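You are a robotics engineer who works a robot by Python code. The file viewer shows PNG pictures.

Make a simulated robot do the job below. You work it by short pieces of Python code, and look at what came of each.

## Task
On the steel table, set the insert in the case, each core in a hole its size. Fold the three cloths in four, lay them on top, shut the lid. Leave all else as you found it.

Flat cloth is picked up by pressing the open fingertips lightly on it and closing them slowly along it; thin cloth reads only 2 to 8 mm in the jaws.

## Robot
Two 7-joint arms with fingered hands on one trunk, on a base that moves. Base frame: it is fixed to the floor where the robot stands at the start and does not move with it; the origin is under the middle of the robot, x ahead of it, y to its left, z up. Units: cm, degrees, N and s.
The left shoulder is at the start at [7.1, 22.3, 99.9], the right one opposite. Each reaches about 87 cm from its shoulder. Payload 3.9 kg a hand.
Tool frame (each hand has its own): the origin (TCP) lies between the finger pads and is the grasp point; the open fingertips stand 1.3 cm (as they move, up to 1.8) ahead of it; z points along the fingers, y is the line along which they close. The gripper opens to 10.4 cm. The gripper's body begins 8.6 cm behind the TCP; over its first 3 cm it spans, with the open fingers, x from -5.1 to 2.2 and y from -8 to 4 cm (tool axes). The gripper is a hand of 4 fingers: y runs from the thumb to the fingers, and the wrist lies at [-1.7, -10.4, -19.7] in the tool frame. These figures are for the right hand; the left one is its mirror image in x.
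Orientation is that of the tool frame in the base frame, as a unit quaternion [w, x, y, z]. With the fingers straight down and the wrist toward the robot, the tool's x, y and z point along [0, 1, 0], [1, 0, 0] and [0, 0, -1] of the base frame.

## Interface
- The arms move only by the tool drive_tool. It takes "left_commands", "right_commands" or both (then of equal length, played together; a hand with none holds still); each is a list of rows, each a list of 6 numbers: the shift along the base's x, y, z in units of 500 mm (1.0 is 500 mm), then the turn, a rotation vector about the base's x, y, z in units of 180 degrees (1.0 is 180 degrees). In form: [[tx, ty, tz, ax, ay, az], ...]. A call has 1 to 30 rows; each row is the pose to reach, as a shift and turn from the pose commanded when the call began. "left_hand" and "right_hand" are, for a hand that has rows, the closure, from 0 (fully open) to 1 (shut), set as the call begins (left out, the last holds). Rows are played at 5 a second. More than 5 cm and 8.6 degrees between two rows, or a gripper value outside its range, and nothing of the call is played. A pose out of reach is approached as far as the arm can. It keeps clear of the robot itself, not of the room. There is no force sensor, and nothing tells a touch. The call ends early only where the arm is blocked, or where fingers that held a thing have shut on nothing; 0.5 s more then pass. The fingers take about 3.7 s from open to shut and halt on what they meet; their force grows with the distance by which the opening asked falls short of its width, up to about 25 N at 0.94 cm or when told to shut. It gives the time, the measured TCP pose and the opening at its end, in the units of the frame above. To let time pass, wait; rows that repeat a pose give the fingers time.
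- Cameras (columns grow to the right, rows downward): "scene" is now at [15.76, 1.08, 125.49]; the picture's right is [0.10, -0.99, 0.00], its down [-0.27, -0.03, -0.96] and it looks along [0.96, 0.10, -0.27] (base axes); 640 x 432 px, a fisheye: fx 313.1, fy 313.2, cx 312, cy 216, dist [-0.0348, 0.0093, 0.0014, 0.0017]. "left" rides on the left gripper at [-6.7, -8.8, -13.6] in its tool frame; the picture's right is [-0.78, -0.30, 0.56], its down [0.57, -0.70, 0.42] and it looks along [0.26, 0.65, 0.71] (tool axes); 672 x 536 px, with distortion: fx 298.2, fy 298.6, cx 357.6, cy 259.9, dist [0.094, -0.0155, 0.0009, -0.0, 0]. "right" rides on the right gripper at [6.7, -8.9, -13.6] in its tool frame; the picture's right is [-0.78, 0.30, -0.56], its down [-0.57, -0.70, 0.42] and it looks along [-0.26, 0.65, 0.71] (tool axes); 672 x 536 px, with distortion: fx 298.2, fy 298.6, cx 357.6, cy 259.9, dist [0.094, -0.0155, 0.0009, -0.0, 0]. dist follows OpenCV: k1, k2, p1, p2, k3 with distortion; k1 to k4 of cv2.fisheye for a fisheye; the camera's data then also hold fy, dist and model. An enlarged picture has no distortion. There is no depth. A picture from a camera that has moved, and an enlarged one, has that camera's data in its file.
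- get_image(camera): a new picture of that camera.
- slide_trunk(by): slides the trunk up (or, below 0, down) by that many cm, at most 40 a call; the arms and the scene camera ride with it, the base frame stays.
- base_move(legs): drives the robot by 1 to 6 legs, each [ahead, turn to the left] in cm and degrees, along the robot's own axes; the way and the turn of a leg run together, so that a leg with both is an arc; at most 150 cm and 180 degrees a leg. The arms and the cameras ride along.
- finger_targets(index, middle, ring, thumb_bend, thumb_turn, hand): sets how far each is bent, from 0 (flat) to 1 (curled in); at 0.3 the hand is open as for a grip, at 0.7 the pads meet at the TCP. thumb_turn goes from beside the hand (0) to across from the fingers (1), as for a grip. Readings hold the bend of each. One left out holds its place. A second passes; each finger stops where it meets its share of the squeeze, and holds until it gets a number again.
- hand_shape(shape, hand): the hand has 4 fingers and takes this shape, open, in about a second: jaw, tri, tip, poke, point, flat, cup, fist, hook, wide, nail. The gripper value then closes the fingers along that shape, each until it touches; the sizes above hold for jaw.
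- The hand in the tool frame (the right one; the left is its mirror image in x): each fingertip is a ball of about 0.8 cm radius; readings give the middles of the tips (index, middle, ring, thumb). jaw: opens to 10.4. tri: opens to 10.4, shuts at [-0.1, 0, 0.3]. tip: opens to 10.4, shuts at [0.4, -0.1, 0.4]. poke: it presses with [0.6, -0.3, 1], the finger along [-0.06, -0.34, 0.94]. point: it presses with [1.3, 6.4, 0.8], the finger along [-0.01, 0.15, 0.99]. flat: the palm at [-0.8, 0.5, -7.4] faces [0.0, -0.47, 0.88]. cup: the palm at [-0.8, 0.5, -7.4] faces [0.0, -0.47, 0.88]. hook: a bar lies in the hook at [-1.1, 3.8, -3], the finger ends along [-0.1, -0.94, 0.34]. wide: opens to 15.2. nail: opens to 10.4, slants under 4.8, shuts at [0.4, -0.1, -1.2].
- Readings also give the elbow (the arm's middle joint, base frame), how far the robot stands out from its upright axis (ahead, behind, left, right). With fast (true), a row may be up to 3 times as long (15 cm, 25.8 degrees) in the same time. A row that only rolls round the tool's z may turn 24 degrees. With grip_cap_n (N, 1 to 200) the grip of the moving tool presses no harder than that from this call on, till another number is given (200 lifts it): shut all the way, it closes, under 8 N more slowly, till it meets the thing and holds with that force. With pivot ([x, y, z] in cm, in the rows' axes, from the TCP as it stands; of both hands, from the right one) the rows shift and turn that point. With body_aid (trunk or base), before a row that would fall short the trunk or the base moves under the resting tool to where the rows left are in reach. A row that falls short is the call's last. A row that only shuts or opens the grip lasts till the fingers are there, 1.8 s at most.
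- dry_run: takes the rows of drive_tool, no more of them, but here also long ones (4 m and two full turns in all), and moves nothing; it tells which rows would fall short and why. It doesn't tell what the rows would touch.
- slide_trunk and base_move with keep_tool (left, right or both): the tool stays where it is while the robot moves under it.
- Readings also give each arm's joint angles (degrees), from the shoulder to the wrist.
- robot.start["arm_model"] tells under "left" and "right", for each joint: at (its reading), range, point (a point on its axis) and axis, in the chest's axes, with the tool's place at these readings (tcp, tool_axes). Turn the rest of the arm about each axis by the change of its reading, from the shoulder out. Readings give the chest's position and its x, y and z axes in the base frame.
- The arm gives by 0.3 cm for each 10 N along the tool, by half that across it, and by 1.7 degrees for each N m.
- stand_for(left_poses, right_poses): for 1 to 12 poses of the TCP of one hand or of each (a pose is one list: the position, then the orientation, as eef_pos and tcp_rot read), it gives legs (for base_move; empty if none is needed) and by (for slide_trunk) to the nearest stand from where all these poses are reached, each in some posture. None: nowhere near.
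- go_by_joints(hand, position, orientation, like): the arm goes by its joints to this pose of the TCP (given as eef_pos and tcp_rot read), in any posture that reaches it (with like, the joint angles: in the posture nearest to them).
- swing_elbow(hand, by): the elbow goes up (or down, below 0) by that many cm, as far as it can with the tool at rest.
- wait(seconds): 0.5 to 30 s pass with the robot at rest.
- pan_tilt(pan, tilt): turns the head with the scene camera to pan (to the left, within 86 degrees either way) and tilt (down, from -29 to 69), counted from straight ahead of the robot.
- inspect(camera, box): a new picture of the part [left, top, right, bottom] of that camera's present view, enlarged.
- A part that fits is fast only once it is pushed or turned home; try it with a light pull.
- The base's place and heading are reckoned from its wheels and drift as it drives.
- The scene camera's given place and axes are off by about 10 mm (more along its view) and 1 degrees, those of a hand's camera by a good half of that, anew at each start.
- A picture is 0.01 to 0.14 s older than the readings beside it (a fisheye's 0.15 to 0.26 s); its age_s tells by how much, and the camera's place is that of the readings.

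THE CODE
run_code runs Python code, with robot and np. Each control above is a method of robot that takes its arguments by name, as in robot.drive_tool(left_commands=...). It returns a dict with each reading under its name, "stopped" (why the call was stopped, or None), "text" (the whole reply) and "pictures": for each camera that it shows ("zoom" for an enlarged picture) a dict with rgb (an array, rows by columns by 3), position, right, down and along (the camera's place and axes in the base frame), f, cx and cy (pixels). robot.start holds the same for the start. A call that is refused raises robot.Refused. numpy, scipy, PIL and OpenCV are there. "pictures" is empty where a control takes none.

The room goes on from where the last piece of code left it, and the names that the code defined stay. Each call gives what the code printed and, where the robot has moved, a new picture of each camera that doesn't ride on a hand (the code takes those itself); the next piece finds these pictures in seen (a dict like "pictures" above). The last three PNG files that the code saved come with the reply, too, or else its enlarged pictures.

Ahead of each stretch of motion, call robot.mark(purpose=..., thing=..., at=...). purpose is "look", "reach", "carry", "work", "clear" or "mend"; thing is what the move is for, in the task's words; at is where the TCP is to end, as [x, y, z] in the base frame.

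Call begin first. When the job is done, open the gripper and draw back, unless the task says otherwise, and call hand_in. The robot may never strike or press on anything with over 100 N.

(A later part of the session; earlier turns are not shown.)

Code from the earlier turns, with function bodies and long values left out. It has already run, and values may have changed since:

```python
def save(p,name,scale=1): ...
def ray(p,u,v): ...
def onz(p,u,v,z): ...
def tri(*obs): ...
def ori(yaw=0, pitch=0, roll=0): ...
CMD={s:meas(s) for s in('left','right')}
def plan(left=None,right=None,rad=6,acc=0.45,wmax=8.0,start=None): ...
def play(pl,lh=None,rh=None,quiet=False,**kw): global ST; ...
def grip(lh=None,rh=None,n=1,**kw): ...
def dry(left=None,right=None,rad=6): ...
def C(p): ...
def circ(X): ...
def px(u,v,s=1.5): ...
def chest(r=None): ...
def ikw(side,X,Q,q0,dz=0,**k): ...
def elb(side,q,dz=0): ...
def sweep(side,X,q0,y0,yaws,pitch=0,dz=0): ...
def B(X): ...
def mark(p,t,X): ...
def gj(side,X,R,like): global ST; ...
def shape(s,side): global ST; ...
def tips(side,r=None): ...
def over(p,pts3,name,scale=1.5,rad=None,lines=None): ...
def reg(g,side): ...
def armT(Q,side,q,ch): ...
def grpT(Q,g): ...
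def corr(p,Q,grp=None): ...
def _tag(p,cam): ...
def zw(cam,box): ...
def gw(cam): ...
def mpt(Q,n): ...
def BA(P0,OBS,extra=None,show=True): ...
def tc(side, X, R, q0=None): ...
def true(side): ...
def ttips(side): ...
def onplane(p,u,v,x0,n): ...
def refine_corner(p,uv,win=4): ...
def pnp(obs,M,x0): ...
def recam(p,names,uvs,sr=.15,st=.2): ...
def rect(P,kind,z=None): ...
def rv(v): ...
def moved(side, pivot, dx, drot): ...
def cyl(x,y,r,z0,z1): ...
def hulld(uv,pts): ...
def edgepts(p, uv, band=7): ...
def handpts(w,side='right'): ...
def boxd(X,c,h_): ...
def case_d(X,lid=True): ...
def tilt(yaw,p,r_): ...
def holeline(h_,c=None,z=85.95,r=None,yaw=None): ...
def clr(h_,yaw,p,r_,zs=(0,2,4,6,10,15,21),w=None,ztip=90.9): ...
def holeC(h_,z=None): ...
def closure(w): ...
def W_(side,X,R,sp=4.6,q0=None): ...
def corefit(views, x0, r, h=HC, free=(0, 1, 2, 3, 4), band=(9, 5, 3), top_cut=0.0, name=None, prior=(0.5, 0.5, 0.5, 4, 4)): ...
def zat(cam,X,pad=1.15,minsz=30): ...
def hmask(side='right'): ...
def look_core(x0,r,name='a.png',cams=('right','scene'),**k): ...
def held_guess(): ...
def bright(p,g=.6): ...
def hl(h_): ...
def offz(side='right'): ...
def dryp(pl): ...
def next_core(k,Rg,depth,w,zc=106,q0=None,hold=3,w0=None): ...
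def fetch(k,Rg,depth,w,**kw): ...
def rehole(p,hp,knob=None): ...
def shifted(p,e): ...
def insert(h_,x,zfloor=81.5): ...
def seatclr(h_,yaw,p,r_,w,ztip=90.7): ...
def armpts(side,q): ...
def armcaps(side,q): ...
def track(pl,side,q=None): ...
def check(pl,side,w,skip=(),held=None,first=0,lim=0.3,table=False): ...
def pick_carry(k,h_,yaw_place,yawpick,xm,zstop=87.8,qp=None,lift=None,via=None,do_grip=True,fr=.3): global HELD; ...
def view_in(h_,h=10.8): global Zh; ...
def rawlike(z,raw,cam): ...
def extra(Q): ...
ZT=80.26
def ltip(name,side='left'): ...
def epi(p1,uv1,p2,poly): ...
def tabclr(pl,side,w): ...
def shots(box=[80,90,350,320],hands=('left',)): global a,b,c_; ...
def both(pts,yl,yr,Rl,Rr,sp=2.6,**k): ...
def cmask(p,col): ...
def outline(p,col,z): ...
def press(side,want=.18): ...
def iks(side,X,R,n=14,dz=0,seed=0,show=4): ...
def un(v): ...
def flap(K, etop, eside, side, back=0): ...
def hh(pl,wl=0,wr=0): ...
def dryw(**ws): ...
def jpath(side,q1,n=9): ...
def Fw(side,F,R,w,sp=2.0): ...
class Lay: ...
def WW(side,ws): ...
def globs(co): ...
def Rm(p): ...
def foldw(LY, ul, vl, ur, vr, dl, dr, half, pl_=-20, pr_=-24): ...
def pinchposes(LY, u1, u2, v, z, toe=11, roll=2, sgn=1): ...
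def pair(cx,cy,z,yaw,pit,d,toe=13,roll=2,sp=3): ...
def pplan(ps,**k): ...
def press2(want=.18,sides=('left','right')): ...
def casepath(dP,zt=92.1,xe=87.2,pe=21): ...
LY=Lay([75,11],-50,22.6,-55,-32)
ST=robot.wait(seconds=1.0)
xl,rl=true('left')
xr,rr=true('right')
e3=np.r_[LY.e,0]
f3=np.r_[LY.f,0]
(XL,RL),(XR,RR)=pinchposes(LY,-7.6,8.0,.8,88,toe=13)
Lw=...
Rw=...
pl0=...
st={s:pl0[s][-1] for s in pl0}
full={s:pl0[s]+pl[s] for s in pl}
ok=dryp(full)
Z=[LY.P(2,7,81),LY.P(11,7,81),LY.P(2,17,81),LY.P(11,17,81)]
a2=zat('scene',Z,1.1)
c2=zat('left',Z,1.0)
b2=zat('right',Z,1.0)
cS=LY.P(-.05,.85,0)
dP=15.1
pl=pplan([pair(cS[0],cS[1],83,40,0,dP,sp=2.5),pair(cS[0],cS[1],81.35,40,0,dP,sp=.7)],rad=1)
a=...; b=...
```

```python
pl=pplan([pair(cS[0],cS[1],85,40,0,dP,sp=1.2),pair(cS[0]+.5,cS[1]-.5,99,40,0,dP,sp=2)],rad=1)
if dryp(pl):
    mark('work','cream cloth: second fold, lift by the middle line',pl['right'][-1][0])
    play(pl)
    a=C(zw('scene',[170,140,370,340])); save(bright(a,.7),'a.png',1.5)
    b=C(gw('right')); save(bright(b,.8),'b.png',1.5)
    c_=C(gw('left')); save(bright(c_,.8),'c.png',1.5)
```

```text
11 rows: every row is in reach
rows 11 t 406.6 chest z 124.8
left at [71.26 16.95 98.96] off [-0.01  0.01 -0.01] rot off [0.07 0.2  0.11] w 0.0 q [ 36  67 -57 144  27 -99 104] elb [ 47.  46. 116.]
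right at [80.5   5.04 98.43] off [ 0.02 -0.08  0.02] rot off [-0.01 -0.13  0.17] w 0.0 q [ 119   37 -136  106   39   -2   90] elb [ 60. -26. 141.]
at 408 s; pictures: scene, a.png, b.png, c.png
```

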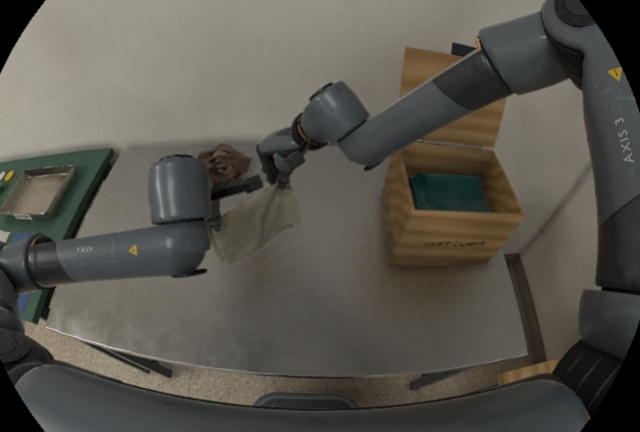

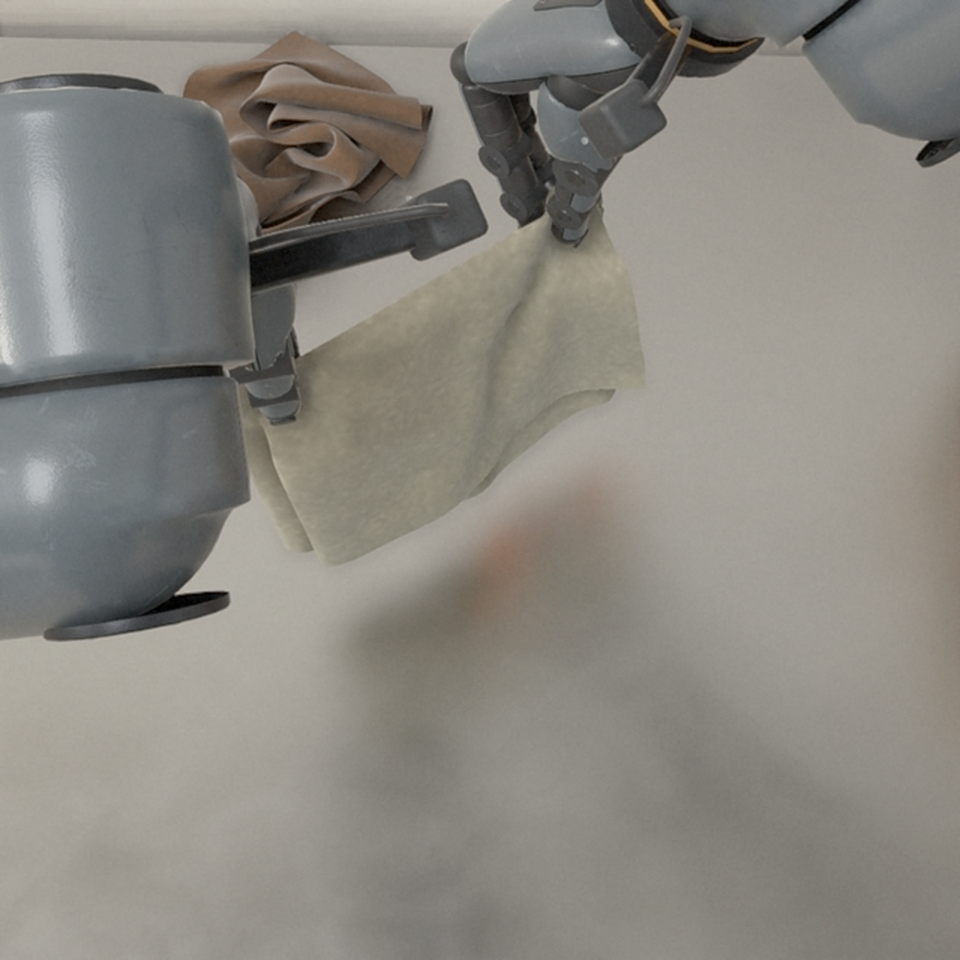

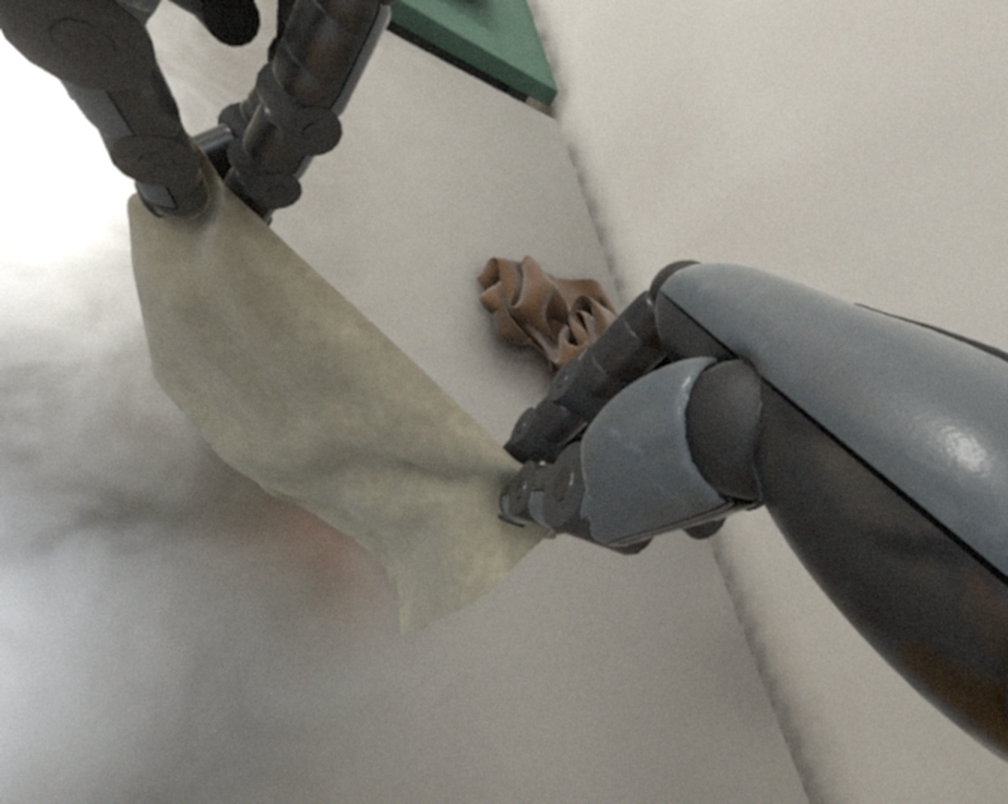

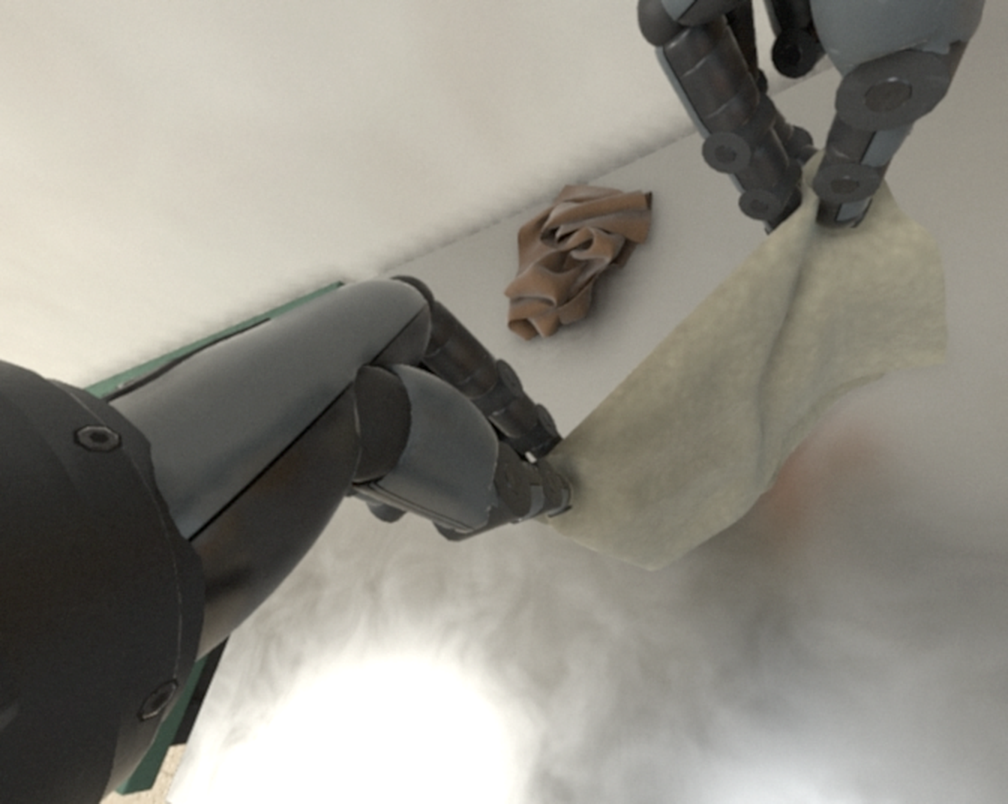

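```python
a2=C(zw('scene',[205,170,315,280])); save(bright(a2,.8),'a.png',1.5)
X,e=tri((a,*px(645,385)),(b,*px(401,636)),(c_,*px(948,362))); print('front outer',LY.uv(X).round(1),e)
X,e=tri((a,*px(332,565)),(b,*px(157,378)),(c_,*px(655,571))); print('crease end',LY.uv(X).round(1),e)
e3=np.r_[LY.e,0]
for u in [(613,400),(560,420),(490,488),(290,548),(312,550)]:
    o,d=ray(a,*px(*u)); print(u,[LY.uv(o+d*((v+LY.S@LY.e)-o@e3)/(d@e3)).round(1).tolist() for v in (-1.5,.8,3)])
print(LY.uv(true('left')[0]),LY.uv(true('right')[0]))
c2=C(zw('left',[480,120,672,360])); save(bright(c2,.8),'c.png',1.5)
```

```text
front outer [[10.  -2.9 87.3]] [0.17, 0.17, 0.24]
crease end [[-7.8 -0.9 85.6]] [0.17, 0.42, 0.31]
(613, 400) [[[8.9, -1.5, 85.6]], [[10.5, 0.8, 81.8]], [[12.0, 3.0, 78.1]]]
(560, 420) [[[5.5, -1.5, 86.9]], [[6.9, 0.8, 83.1]], [[8.1, 3.0, 79.4]]]
(490, 488) [[[0.9, -1.5, 84.9]], [[1.9, 0.8, 81.0]], [[2.9, 3.0, 77.2]]]
(290, 548) [[[-9.4, -1.5, 90.2]], [[-9.0, 0.8, 86.6]], [[-8.7, 3.0, 83.2]]]
(312, 550) [[[-8.5, -1.5, 89.0]], [[-8.1, 0.8, 85.4]], [[-7.7, 3.0, 81.9]]]
[[-6.93  0.82 98.92]] [[ 7.94  0.78 99.  ]]
at 408 s; pictures: a.png, c.png
```

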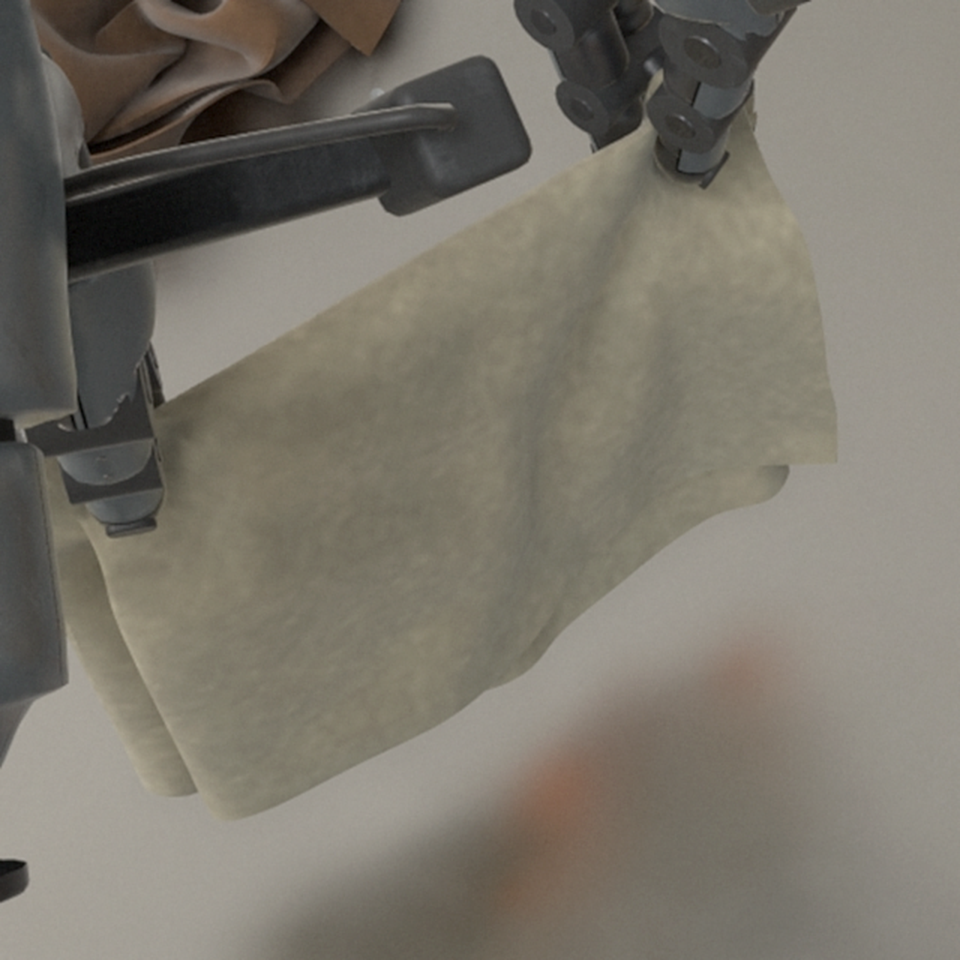

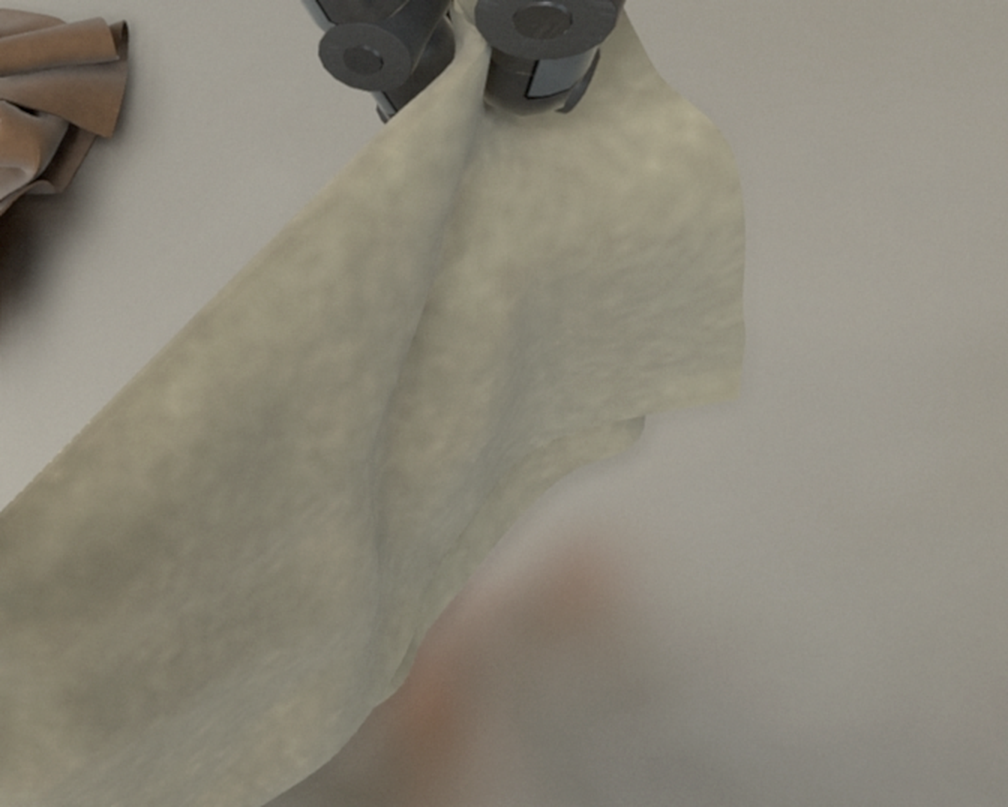

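```python
ps=[pair(77.5,0,110,26,0,dP,sp=3),pair(74.5,-17,115.5,8,0,dP,sp=3),pair(70.5,-31,114.5,0,0,dP,sp=2.8),pair(69.5,-33,108.5,-1,0,dP,sp=2)]
pl=pplan(ps,rad=6); full=pplan(ps+casepath(14.9,93.3),rad=5); ok=dryp(full)
check(pl,'left',0,lim=2); check(pl,'right',0,lim=2)
if ok and hh(pl)>1.5:
    mark('carry','cream cloth to the case',ps[-1][1][0])
    play(pl)
    a=C(zw('scene',[380,150,560,290])); save(bright(a,.7),'a.png',1.5)
    b=C(gw('right')); save(bright(b,.8),'b.png',1.5)
    c_=C(gw('left')); save(bright(c_,.8),'c.png',1.5)
```

```text
35 rows: every row is in reach
least clearance (6.98, 21, 'case', 21, 119)
least clearance (6.92, 21, 'case', 21, 119)
hand-hand 2.4 at row 2
rows 22 t 413.0 chest z 124.64
left at [ 69.62 -25.53 108.69] off [-0.09 -0.1   0.1 ] rot off [-0.04 -0.28 -0.15] w 0.0 q [ 91   8 -75  99  51 -89  96] elb [ 63.  14. 126.]
right at [ 68.87 -40.52 107.89] off [-0.01 -0.09 -0.04] rot off [ 0.11 -0.23  0.43] w 0.0 q [ 114  136 -120  137   88  -50   11] elb [ 24. -49. 129.]
at 414 s; pictures: scene, a.png, b.png, c.png
```

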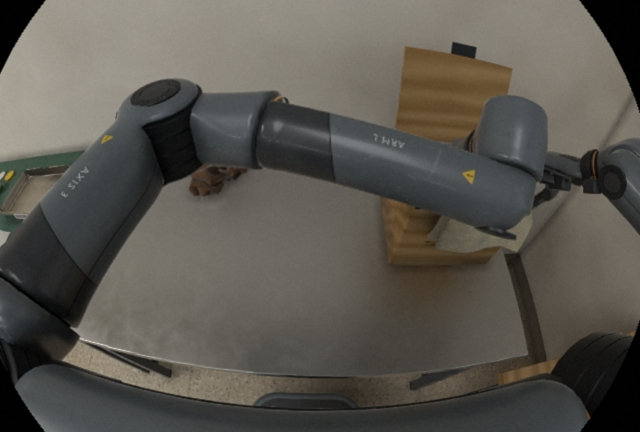

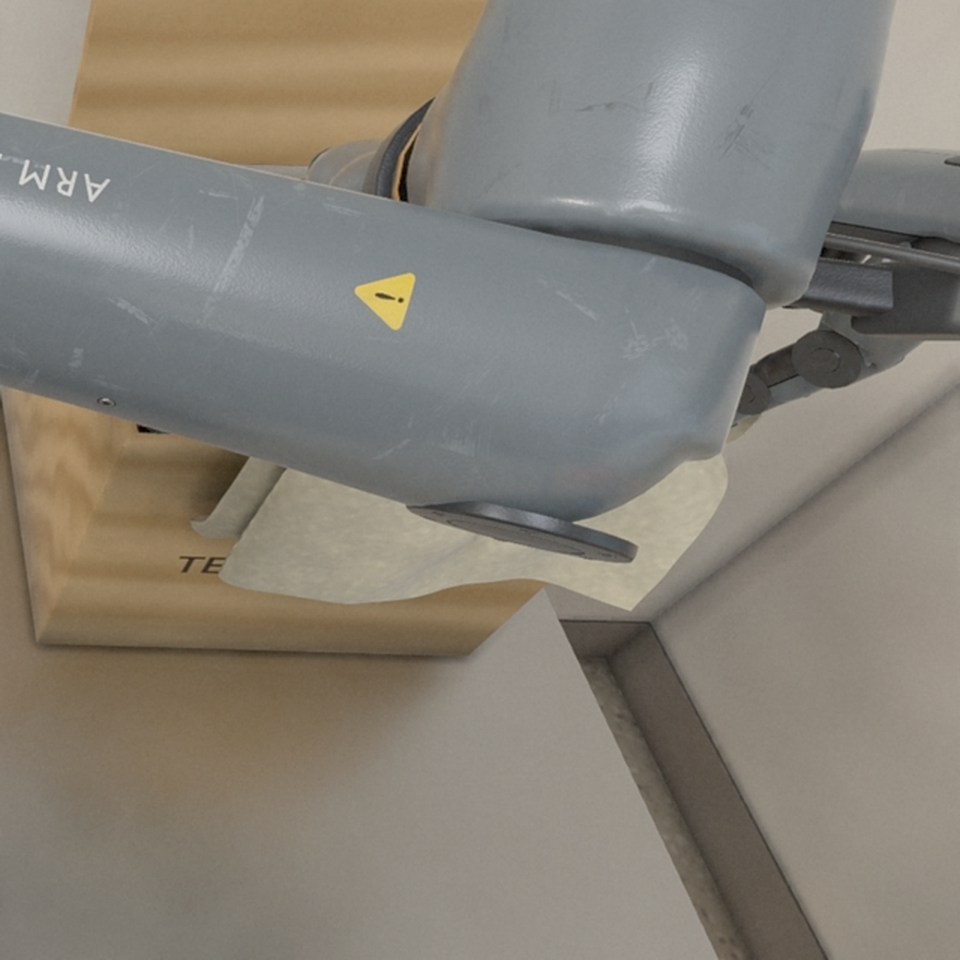

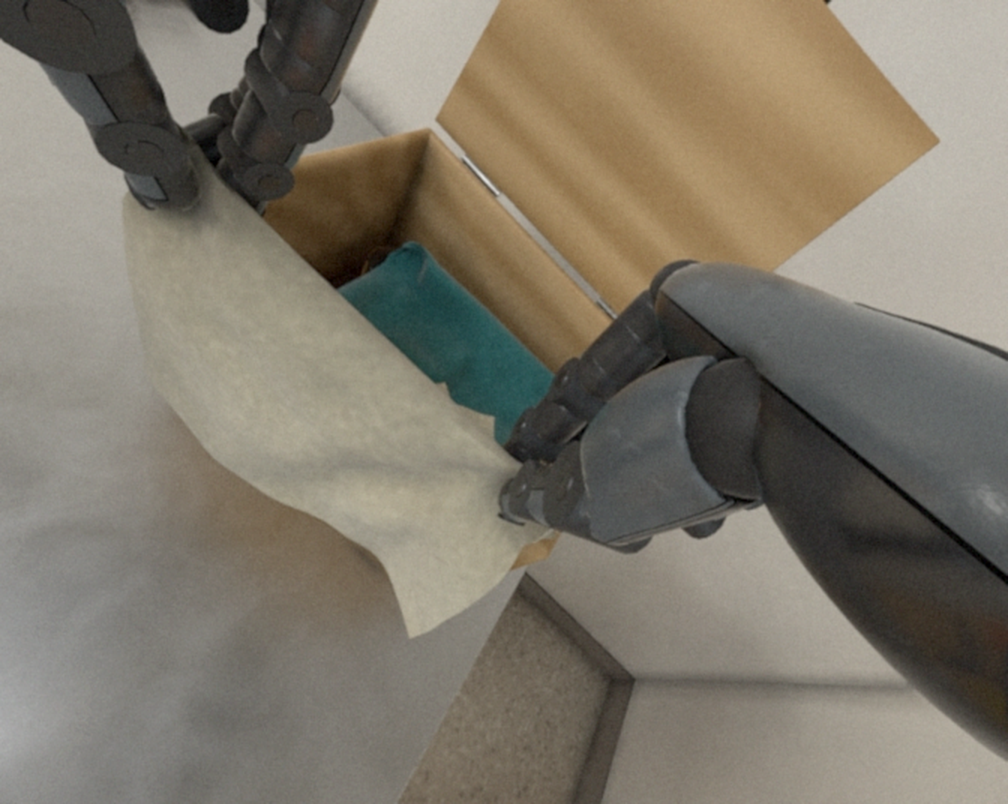

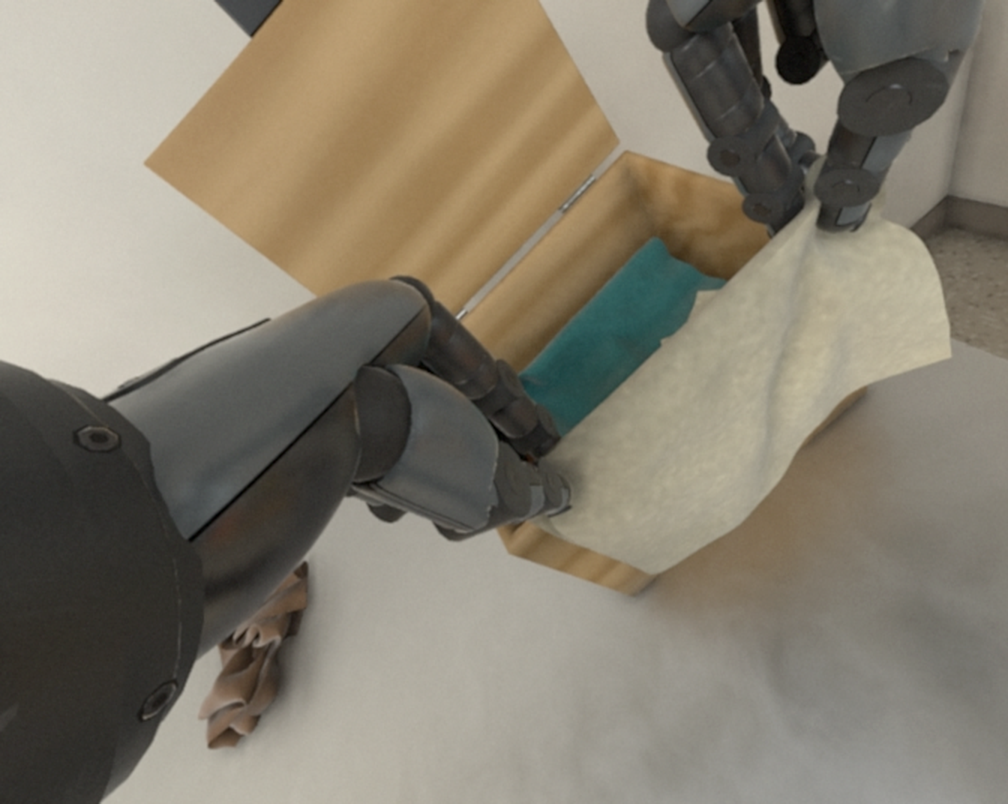

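```python
for u,v in [((494,417),(697,291)),((443,382),(662,340)),((411,639),(950,357))]:
    X,e=tri((b,*px(*u)),(c_,*px(*v))); print(X.round(1),e)
b2=C(zw('right',[250,220,400,400])); save(bright(b2,.8),'b.png',1.5)
c2=C(zw('left',[400,130,560,280])); save(bright(c2,.8),'c.png',1.5)
```

```text
[ 77.6 -38.9  99.1] [0.23, 0.23]
[ 76.9 -35.1  99. ] [0.2, 0.2]
[ 66.3 -43.7  94.8] [0.17, 0.17]
at 414 s; pictures: b.png, c.png
```

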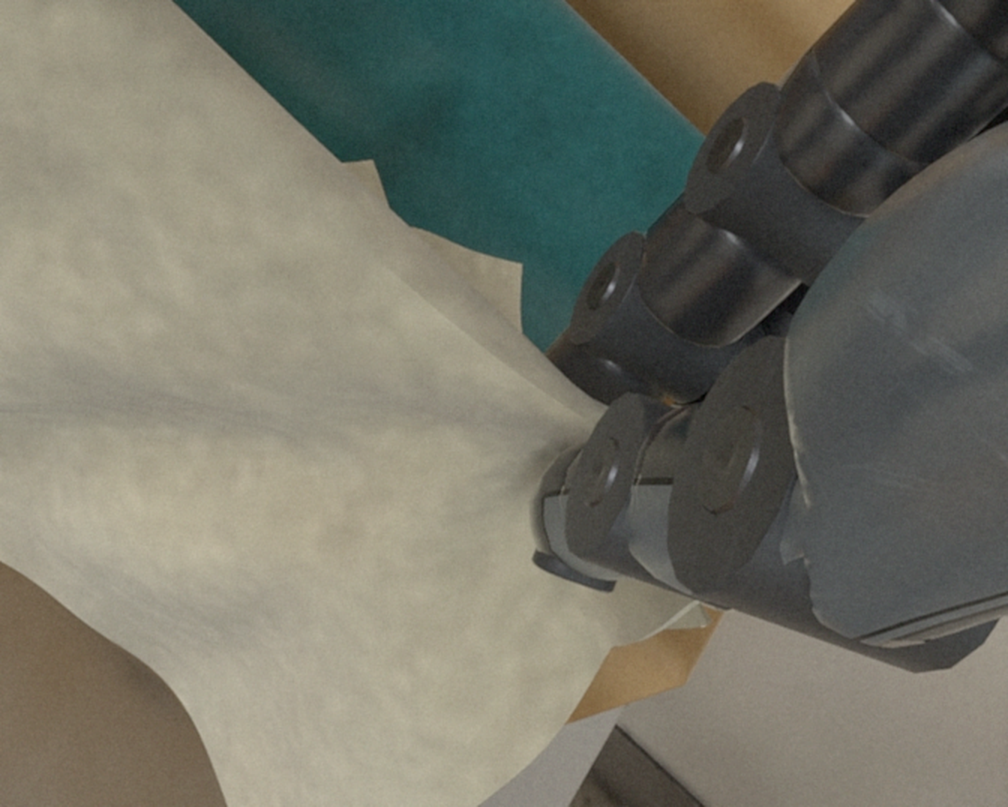

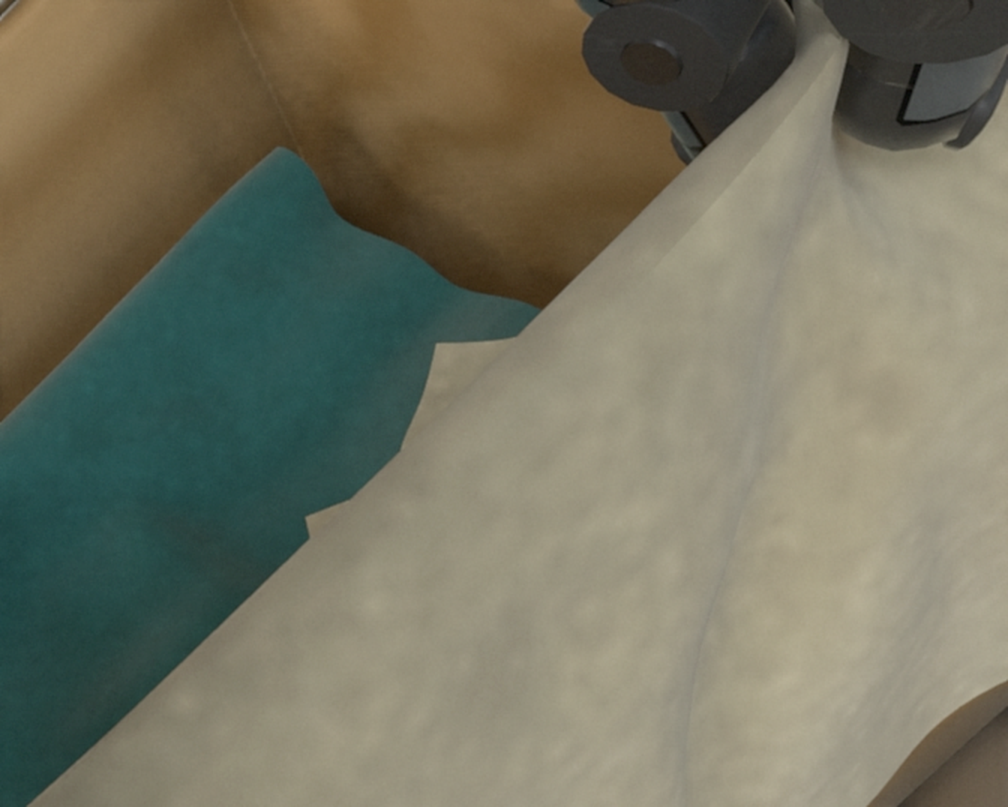

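```python
ps=[pair(63.3,-33,110.3,-1,-17,dP,sp=2)]
pl=pplan(ps); full=pplan(ps+[pair(66,-33,108,-1,-11,dP,sp=2)]+casepath(14.9,93.3),rad=3); ok=dryp(full)
print(track(pl,'left')[-1].round(),track(pl,'right')[-1].round())
if ok and hh(pl)>1.5:
    mark('mend','cream cloth: free the rear corner from the rim',ps[-1][1][0])
    play(pl)
    a=C(zw('scene',[380,150,600,330])); save(bright(a,.7),'a.png',1.5)
    b=C(gw('right')); save(bright(b,.8),'b.png',1.5)
    c_=C(gw('left')); save(bright(c_,.8),'c.png',1.5)
```

```text
21 rows: every row is in reach
[114.  15. -83. 101.  88. -72. 100.] [ 75. 134. -77. 136. 114. -59.   7.]
hand-hand 2.5 at row 0
rows 5 t 415.3 chest z 124.38
left at [ 63.4  -25.54 110.39] off [-0.09 -0.12  0.01] rot off [-0.12  0.26  0.2 ] w 0.0 q [ 92   8 -67 100  70 -92  96] elb [ 63.  14. 126.]
right at [ 62.72 -40.53 109.78] off [ 0.04 -0.12 -0.07] rot off [-0.08 -0.25  0.21] w 0.0 q [ 115  136 -112  136  101  -73   10] elb [ 24. -49. 129.]
at 417 s; pictures: scene, a.png, b.png, c.png
```

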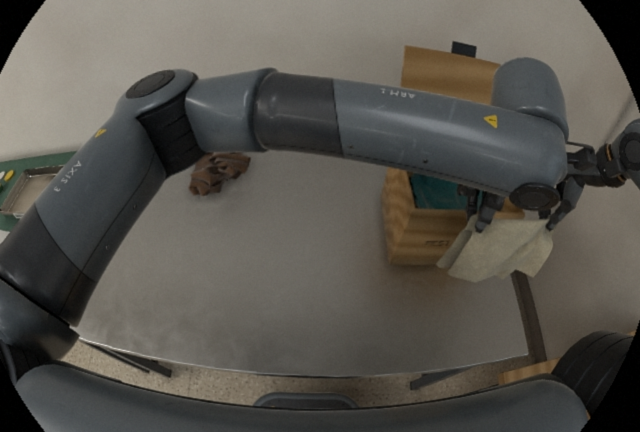

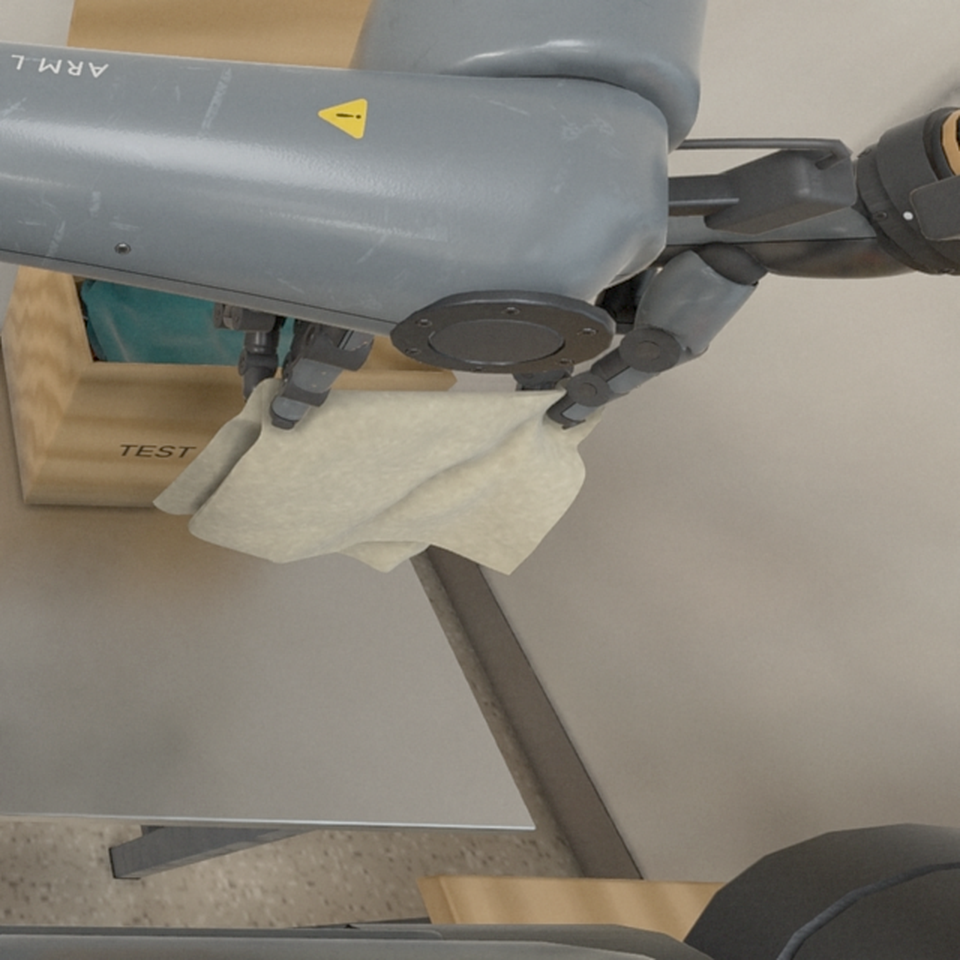

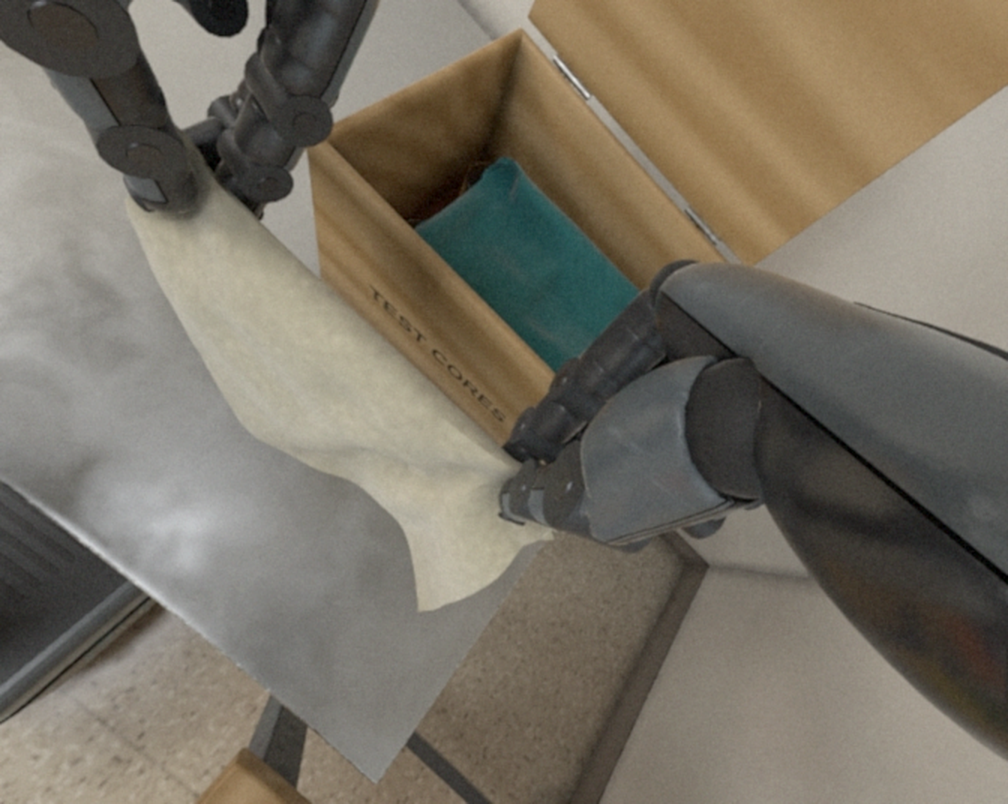

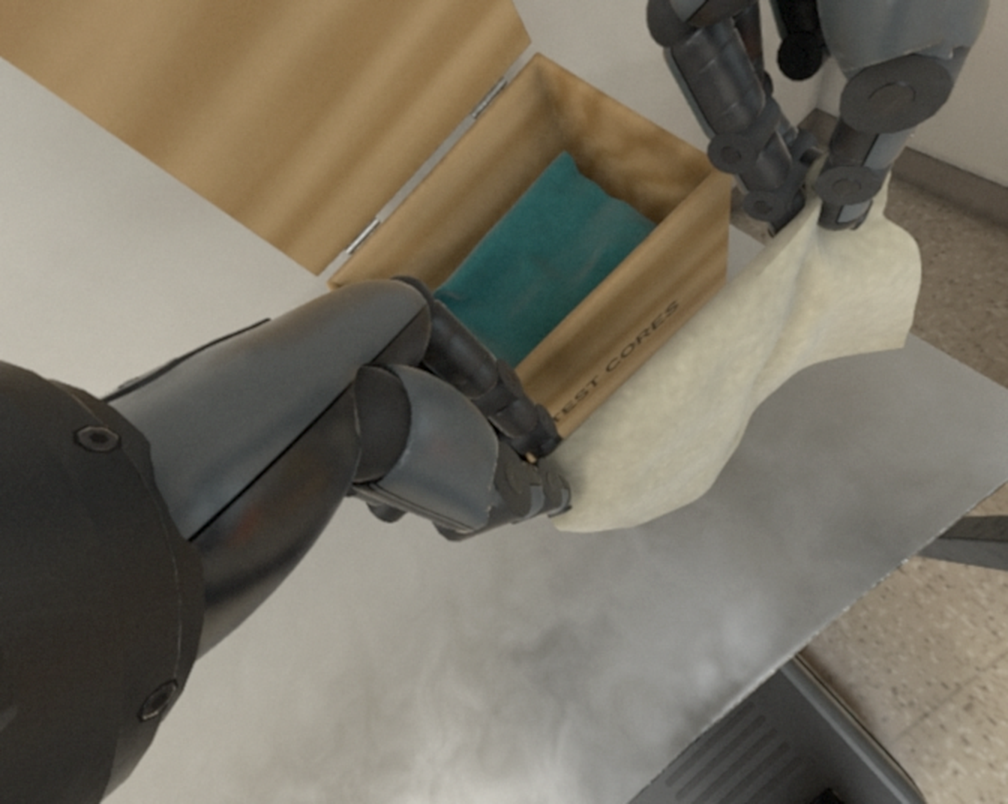

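```python
for u in [(385,572),(340,552),(430,546),(510,574),(190,530),(153,504)]:
    o,d=ray(a,*px(*u)); print(u,[(o+d*((x-o[0])/d[0])).round(1).tolist() for x in (61.5,63.5,65.5,67.5)])
X,e=tri((a,*px(510,574)),(b,*px(419,610)),(c_,*px(903,347))); print('front outer',X.round(1),e)
a2=C(zw('scene',[430,200,565,300])); save(bright(a2,.8),'a.png',1.5)
b2=C(zw('right',[240,270,420,430])); save(bright(b2,.8),'b.png',1.5)
c2=C(zw('left',[480,70,640,250])); save(bright(c2,.8),'c.png',1.5)
print(ST['right_fingertips'],ST['left_fingertips'])
```

```text
(385, 572) [[61.5, -42.2, 90.3], [63.5, -45.7, 85.8], [65.5, -49.3, 81.2], [67.5, -52.8, 76.7]]
(340, 552) [[61.5, -37.1, 93.6], [63.5, -40.2, 89.4], [65.5, -43.3, 85.1], [67.5, -46.4, 80.8]]
(430, 546) [[61.5, -42.7, 94.7], [63.5, -46.3, 90.6], [65.5, -49.9, 86.4], [67.5, -53.5, 82.2]]
(510, 574) [[61.5, -51.5, 90.2], [63.5, -55.8, 85.7], [65.5, -60.2, 81.1], [67.5, -64.6, 76.5]]
(190, 530) [[61.5, -25.3, 96.7], [63.5, -27.4, 92.7], [65.5, -29.5, 88.8], [67.5, -31.6, 84.8]]
(153, 504) [[61.5, -21.6, 100.3], [63.5, -23.4, 96.6], [65.5, -25.2, 92.9], [67.5, -26.9, 89.2]]
front outer [ 57.6 -42.6  99.3] [0.22, 0.36, 0.56]
[[0.65, 0.51, 0.45], [-1.06, 0.33, 0.39], [-3.0, -0.49, -6.54], [-0.16, -0.83, 0.4]] [[-0.66, 0.59, 0.5], [1.06, 0.43, 0.42], [3.01, -0.48, -6.38], [-0.04, -0.92, 0.46]]
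at 419 s; pictures: a.png, b.png, c.png
```

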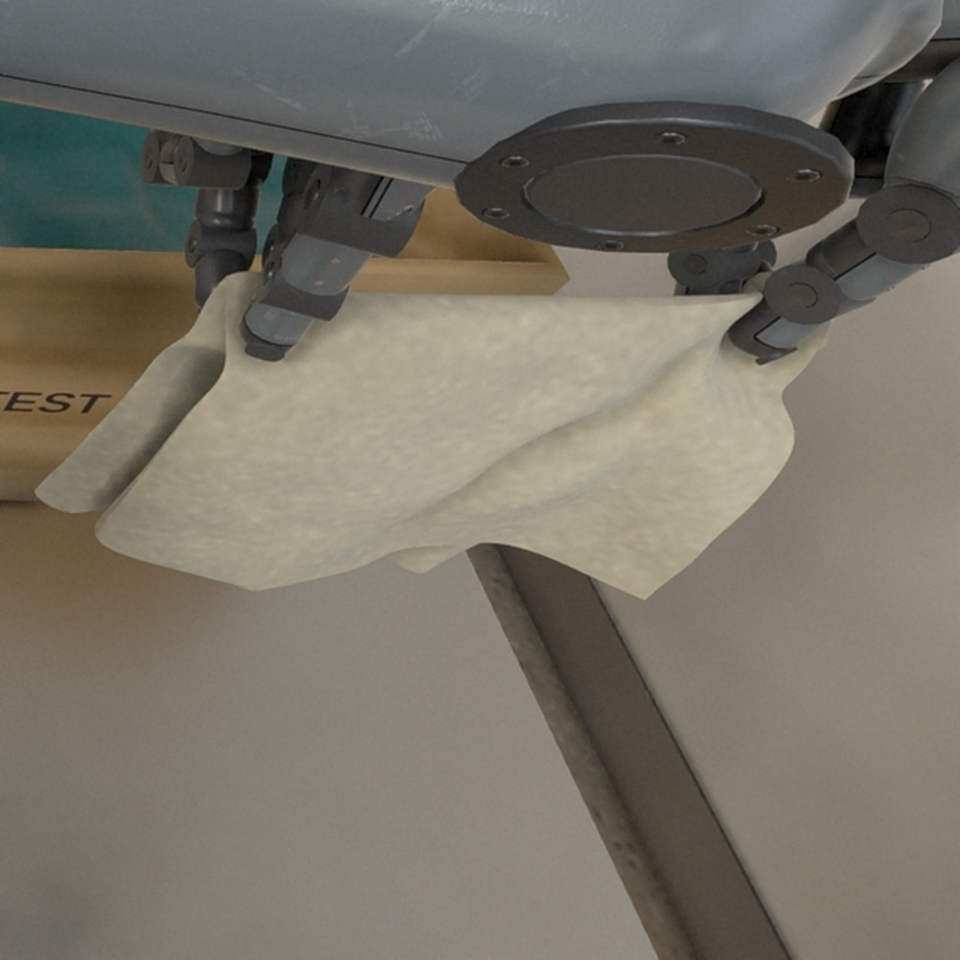

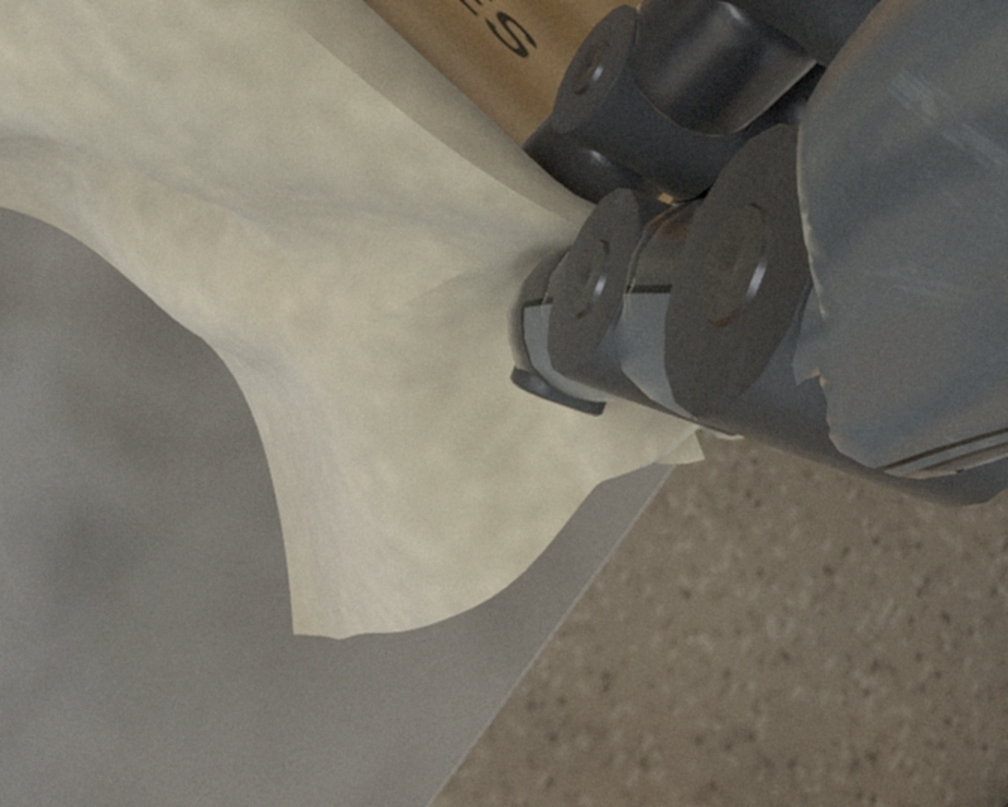

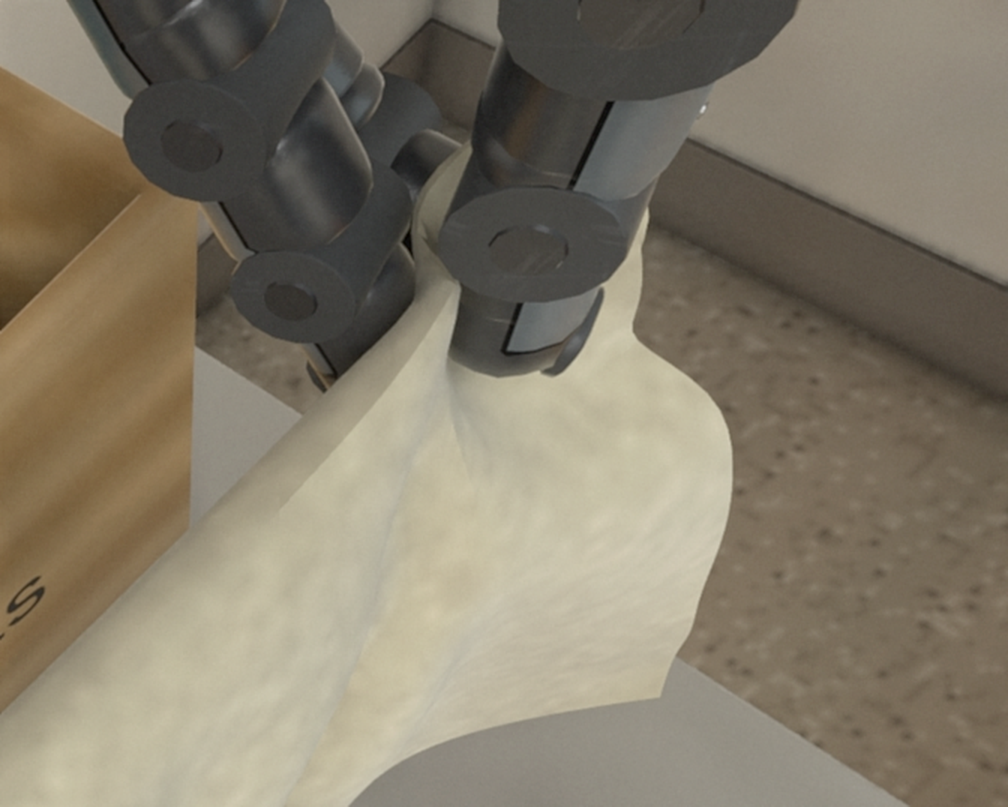

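```python
a2=C(zw('scene',[430,200,565,300])); save(bright(a2,.8),'a.png',1.5)
b=C(gw('right')); save(bright(b,.8),'b.png',1.5)
c_=C(gw('left')); save(bright(c_,.8),'c.png',1.5)
```

```text
at 419 s; pictures: a.png, b.png, c.png
```

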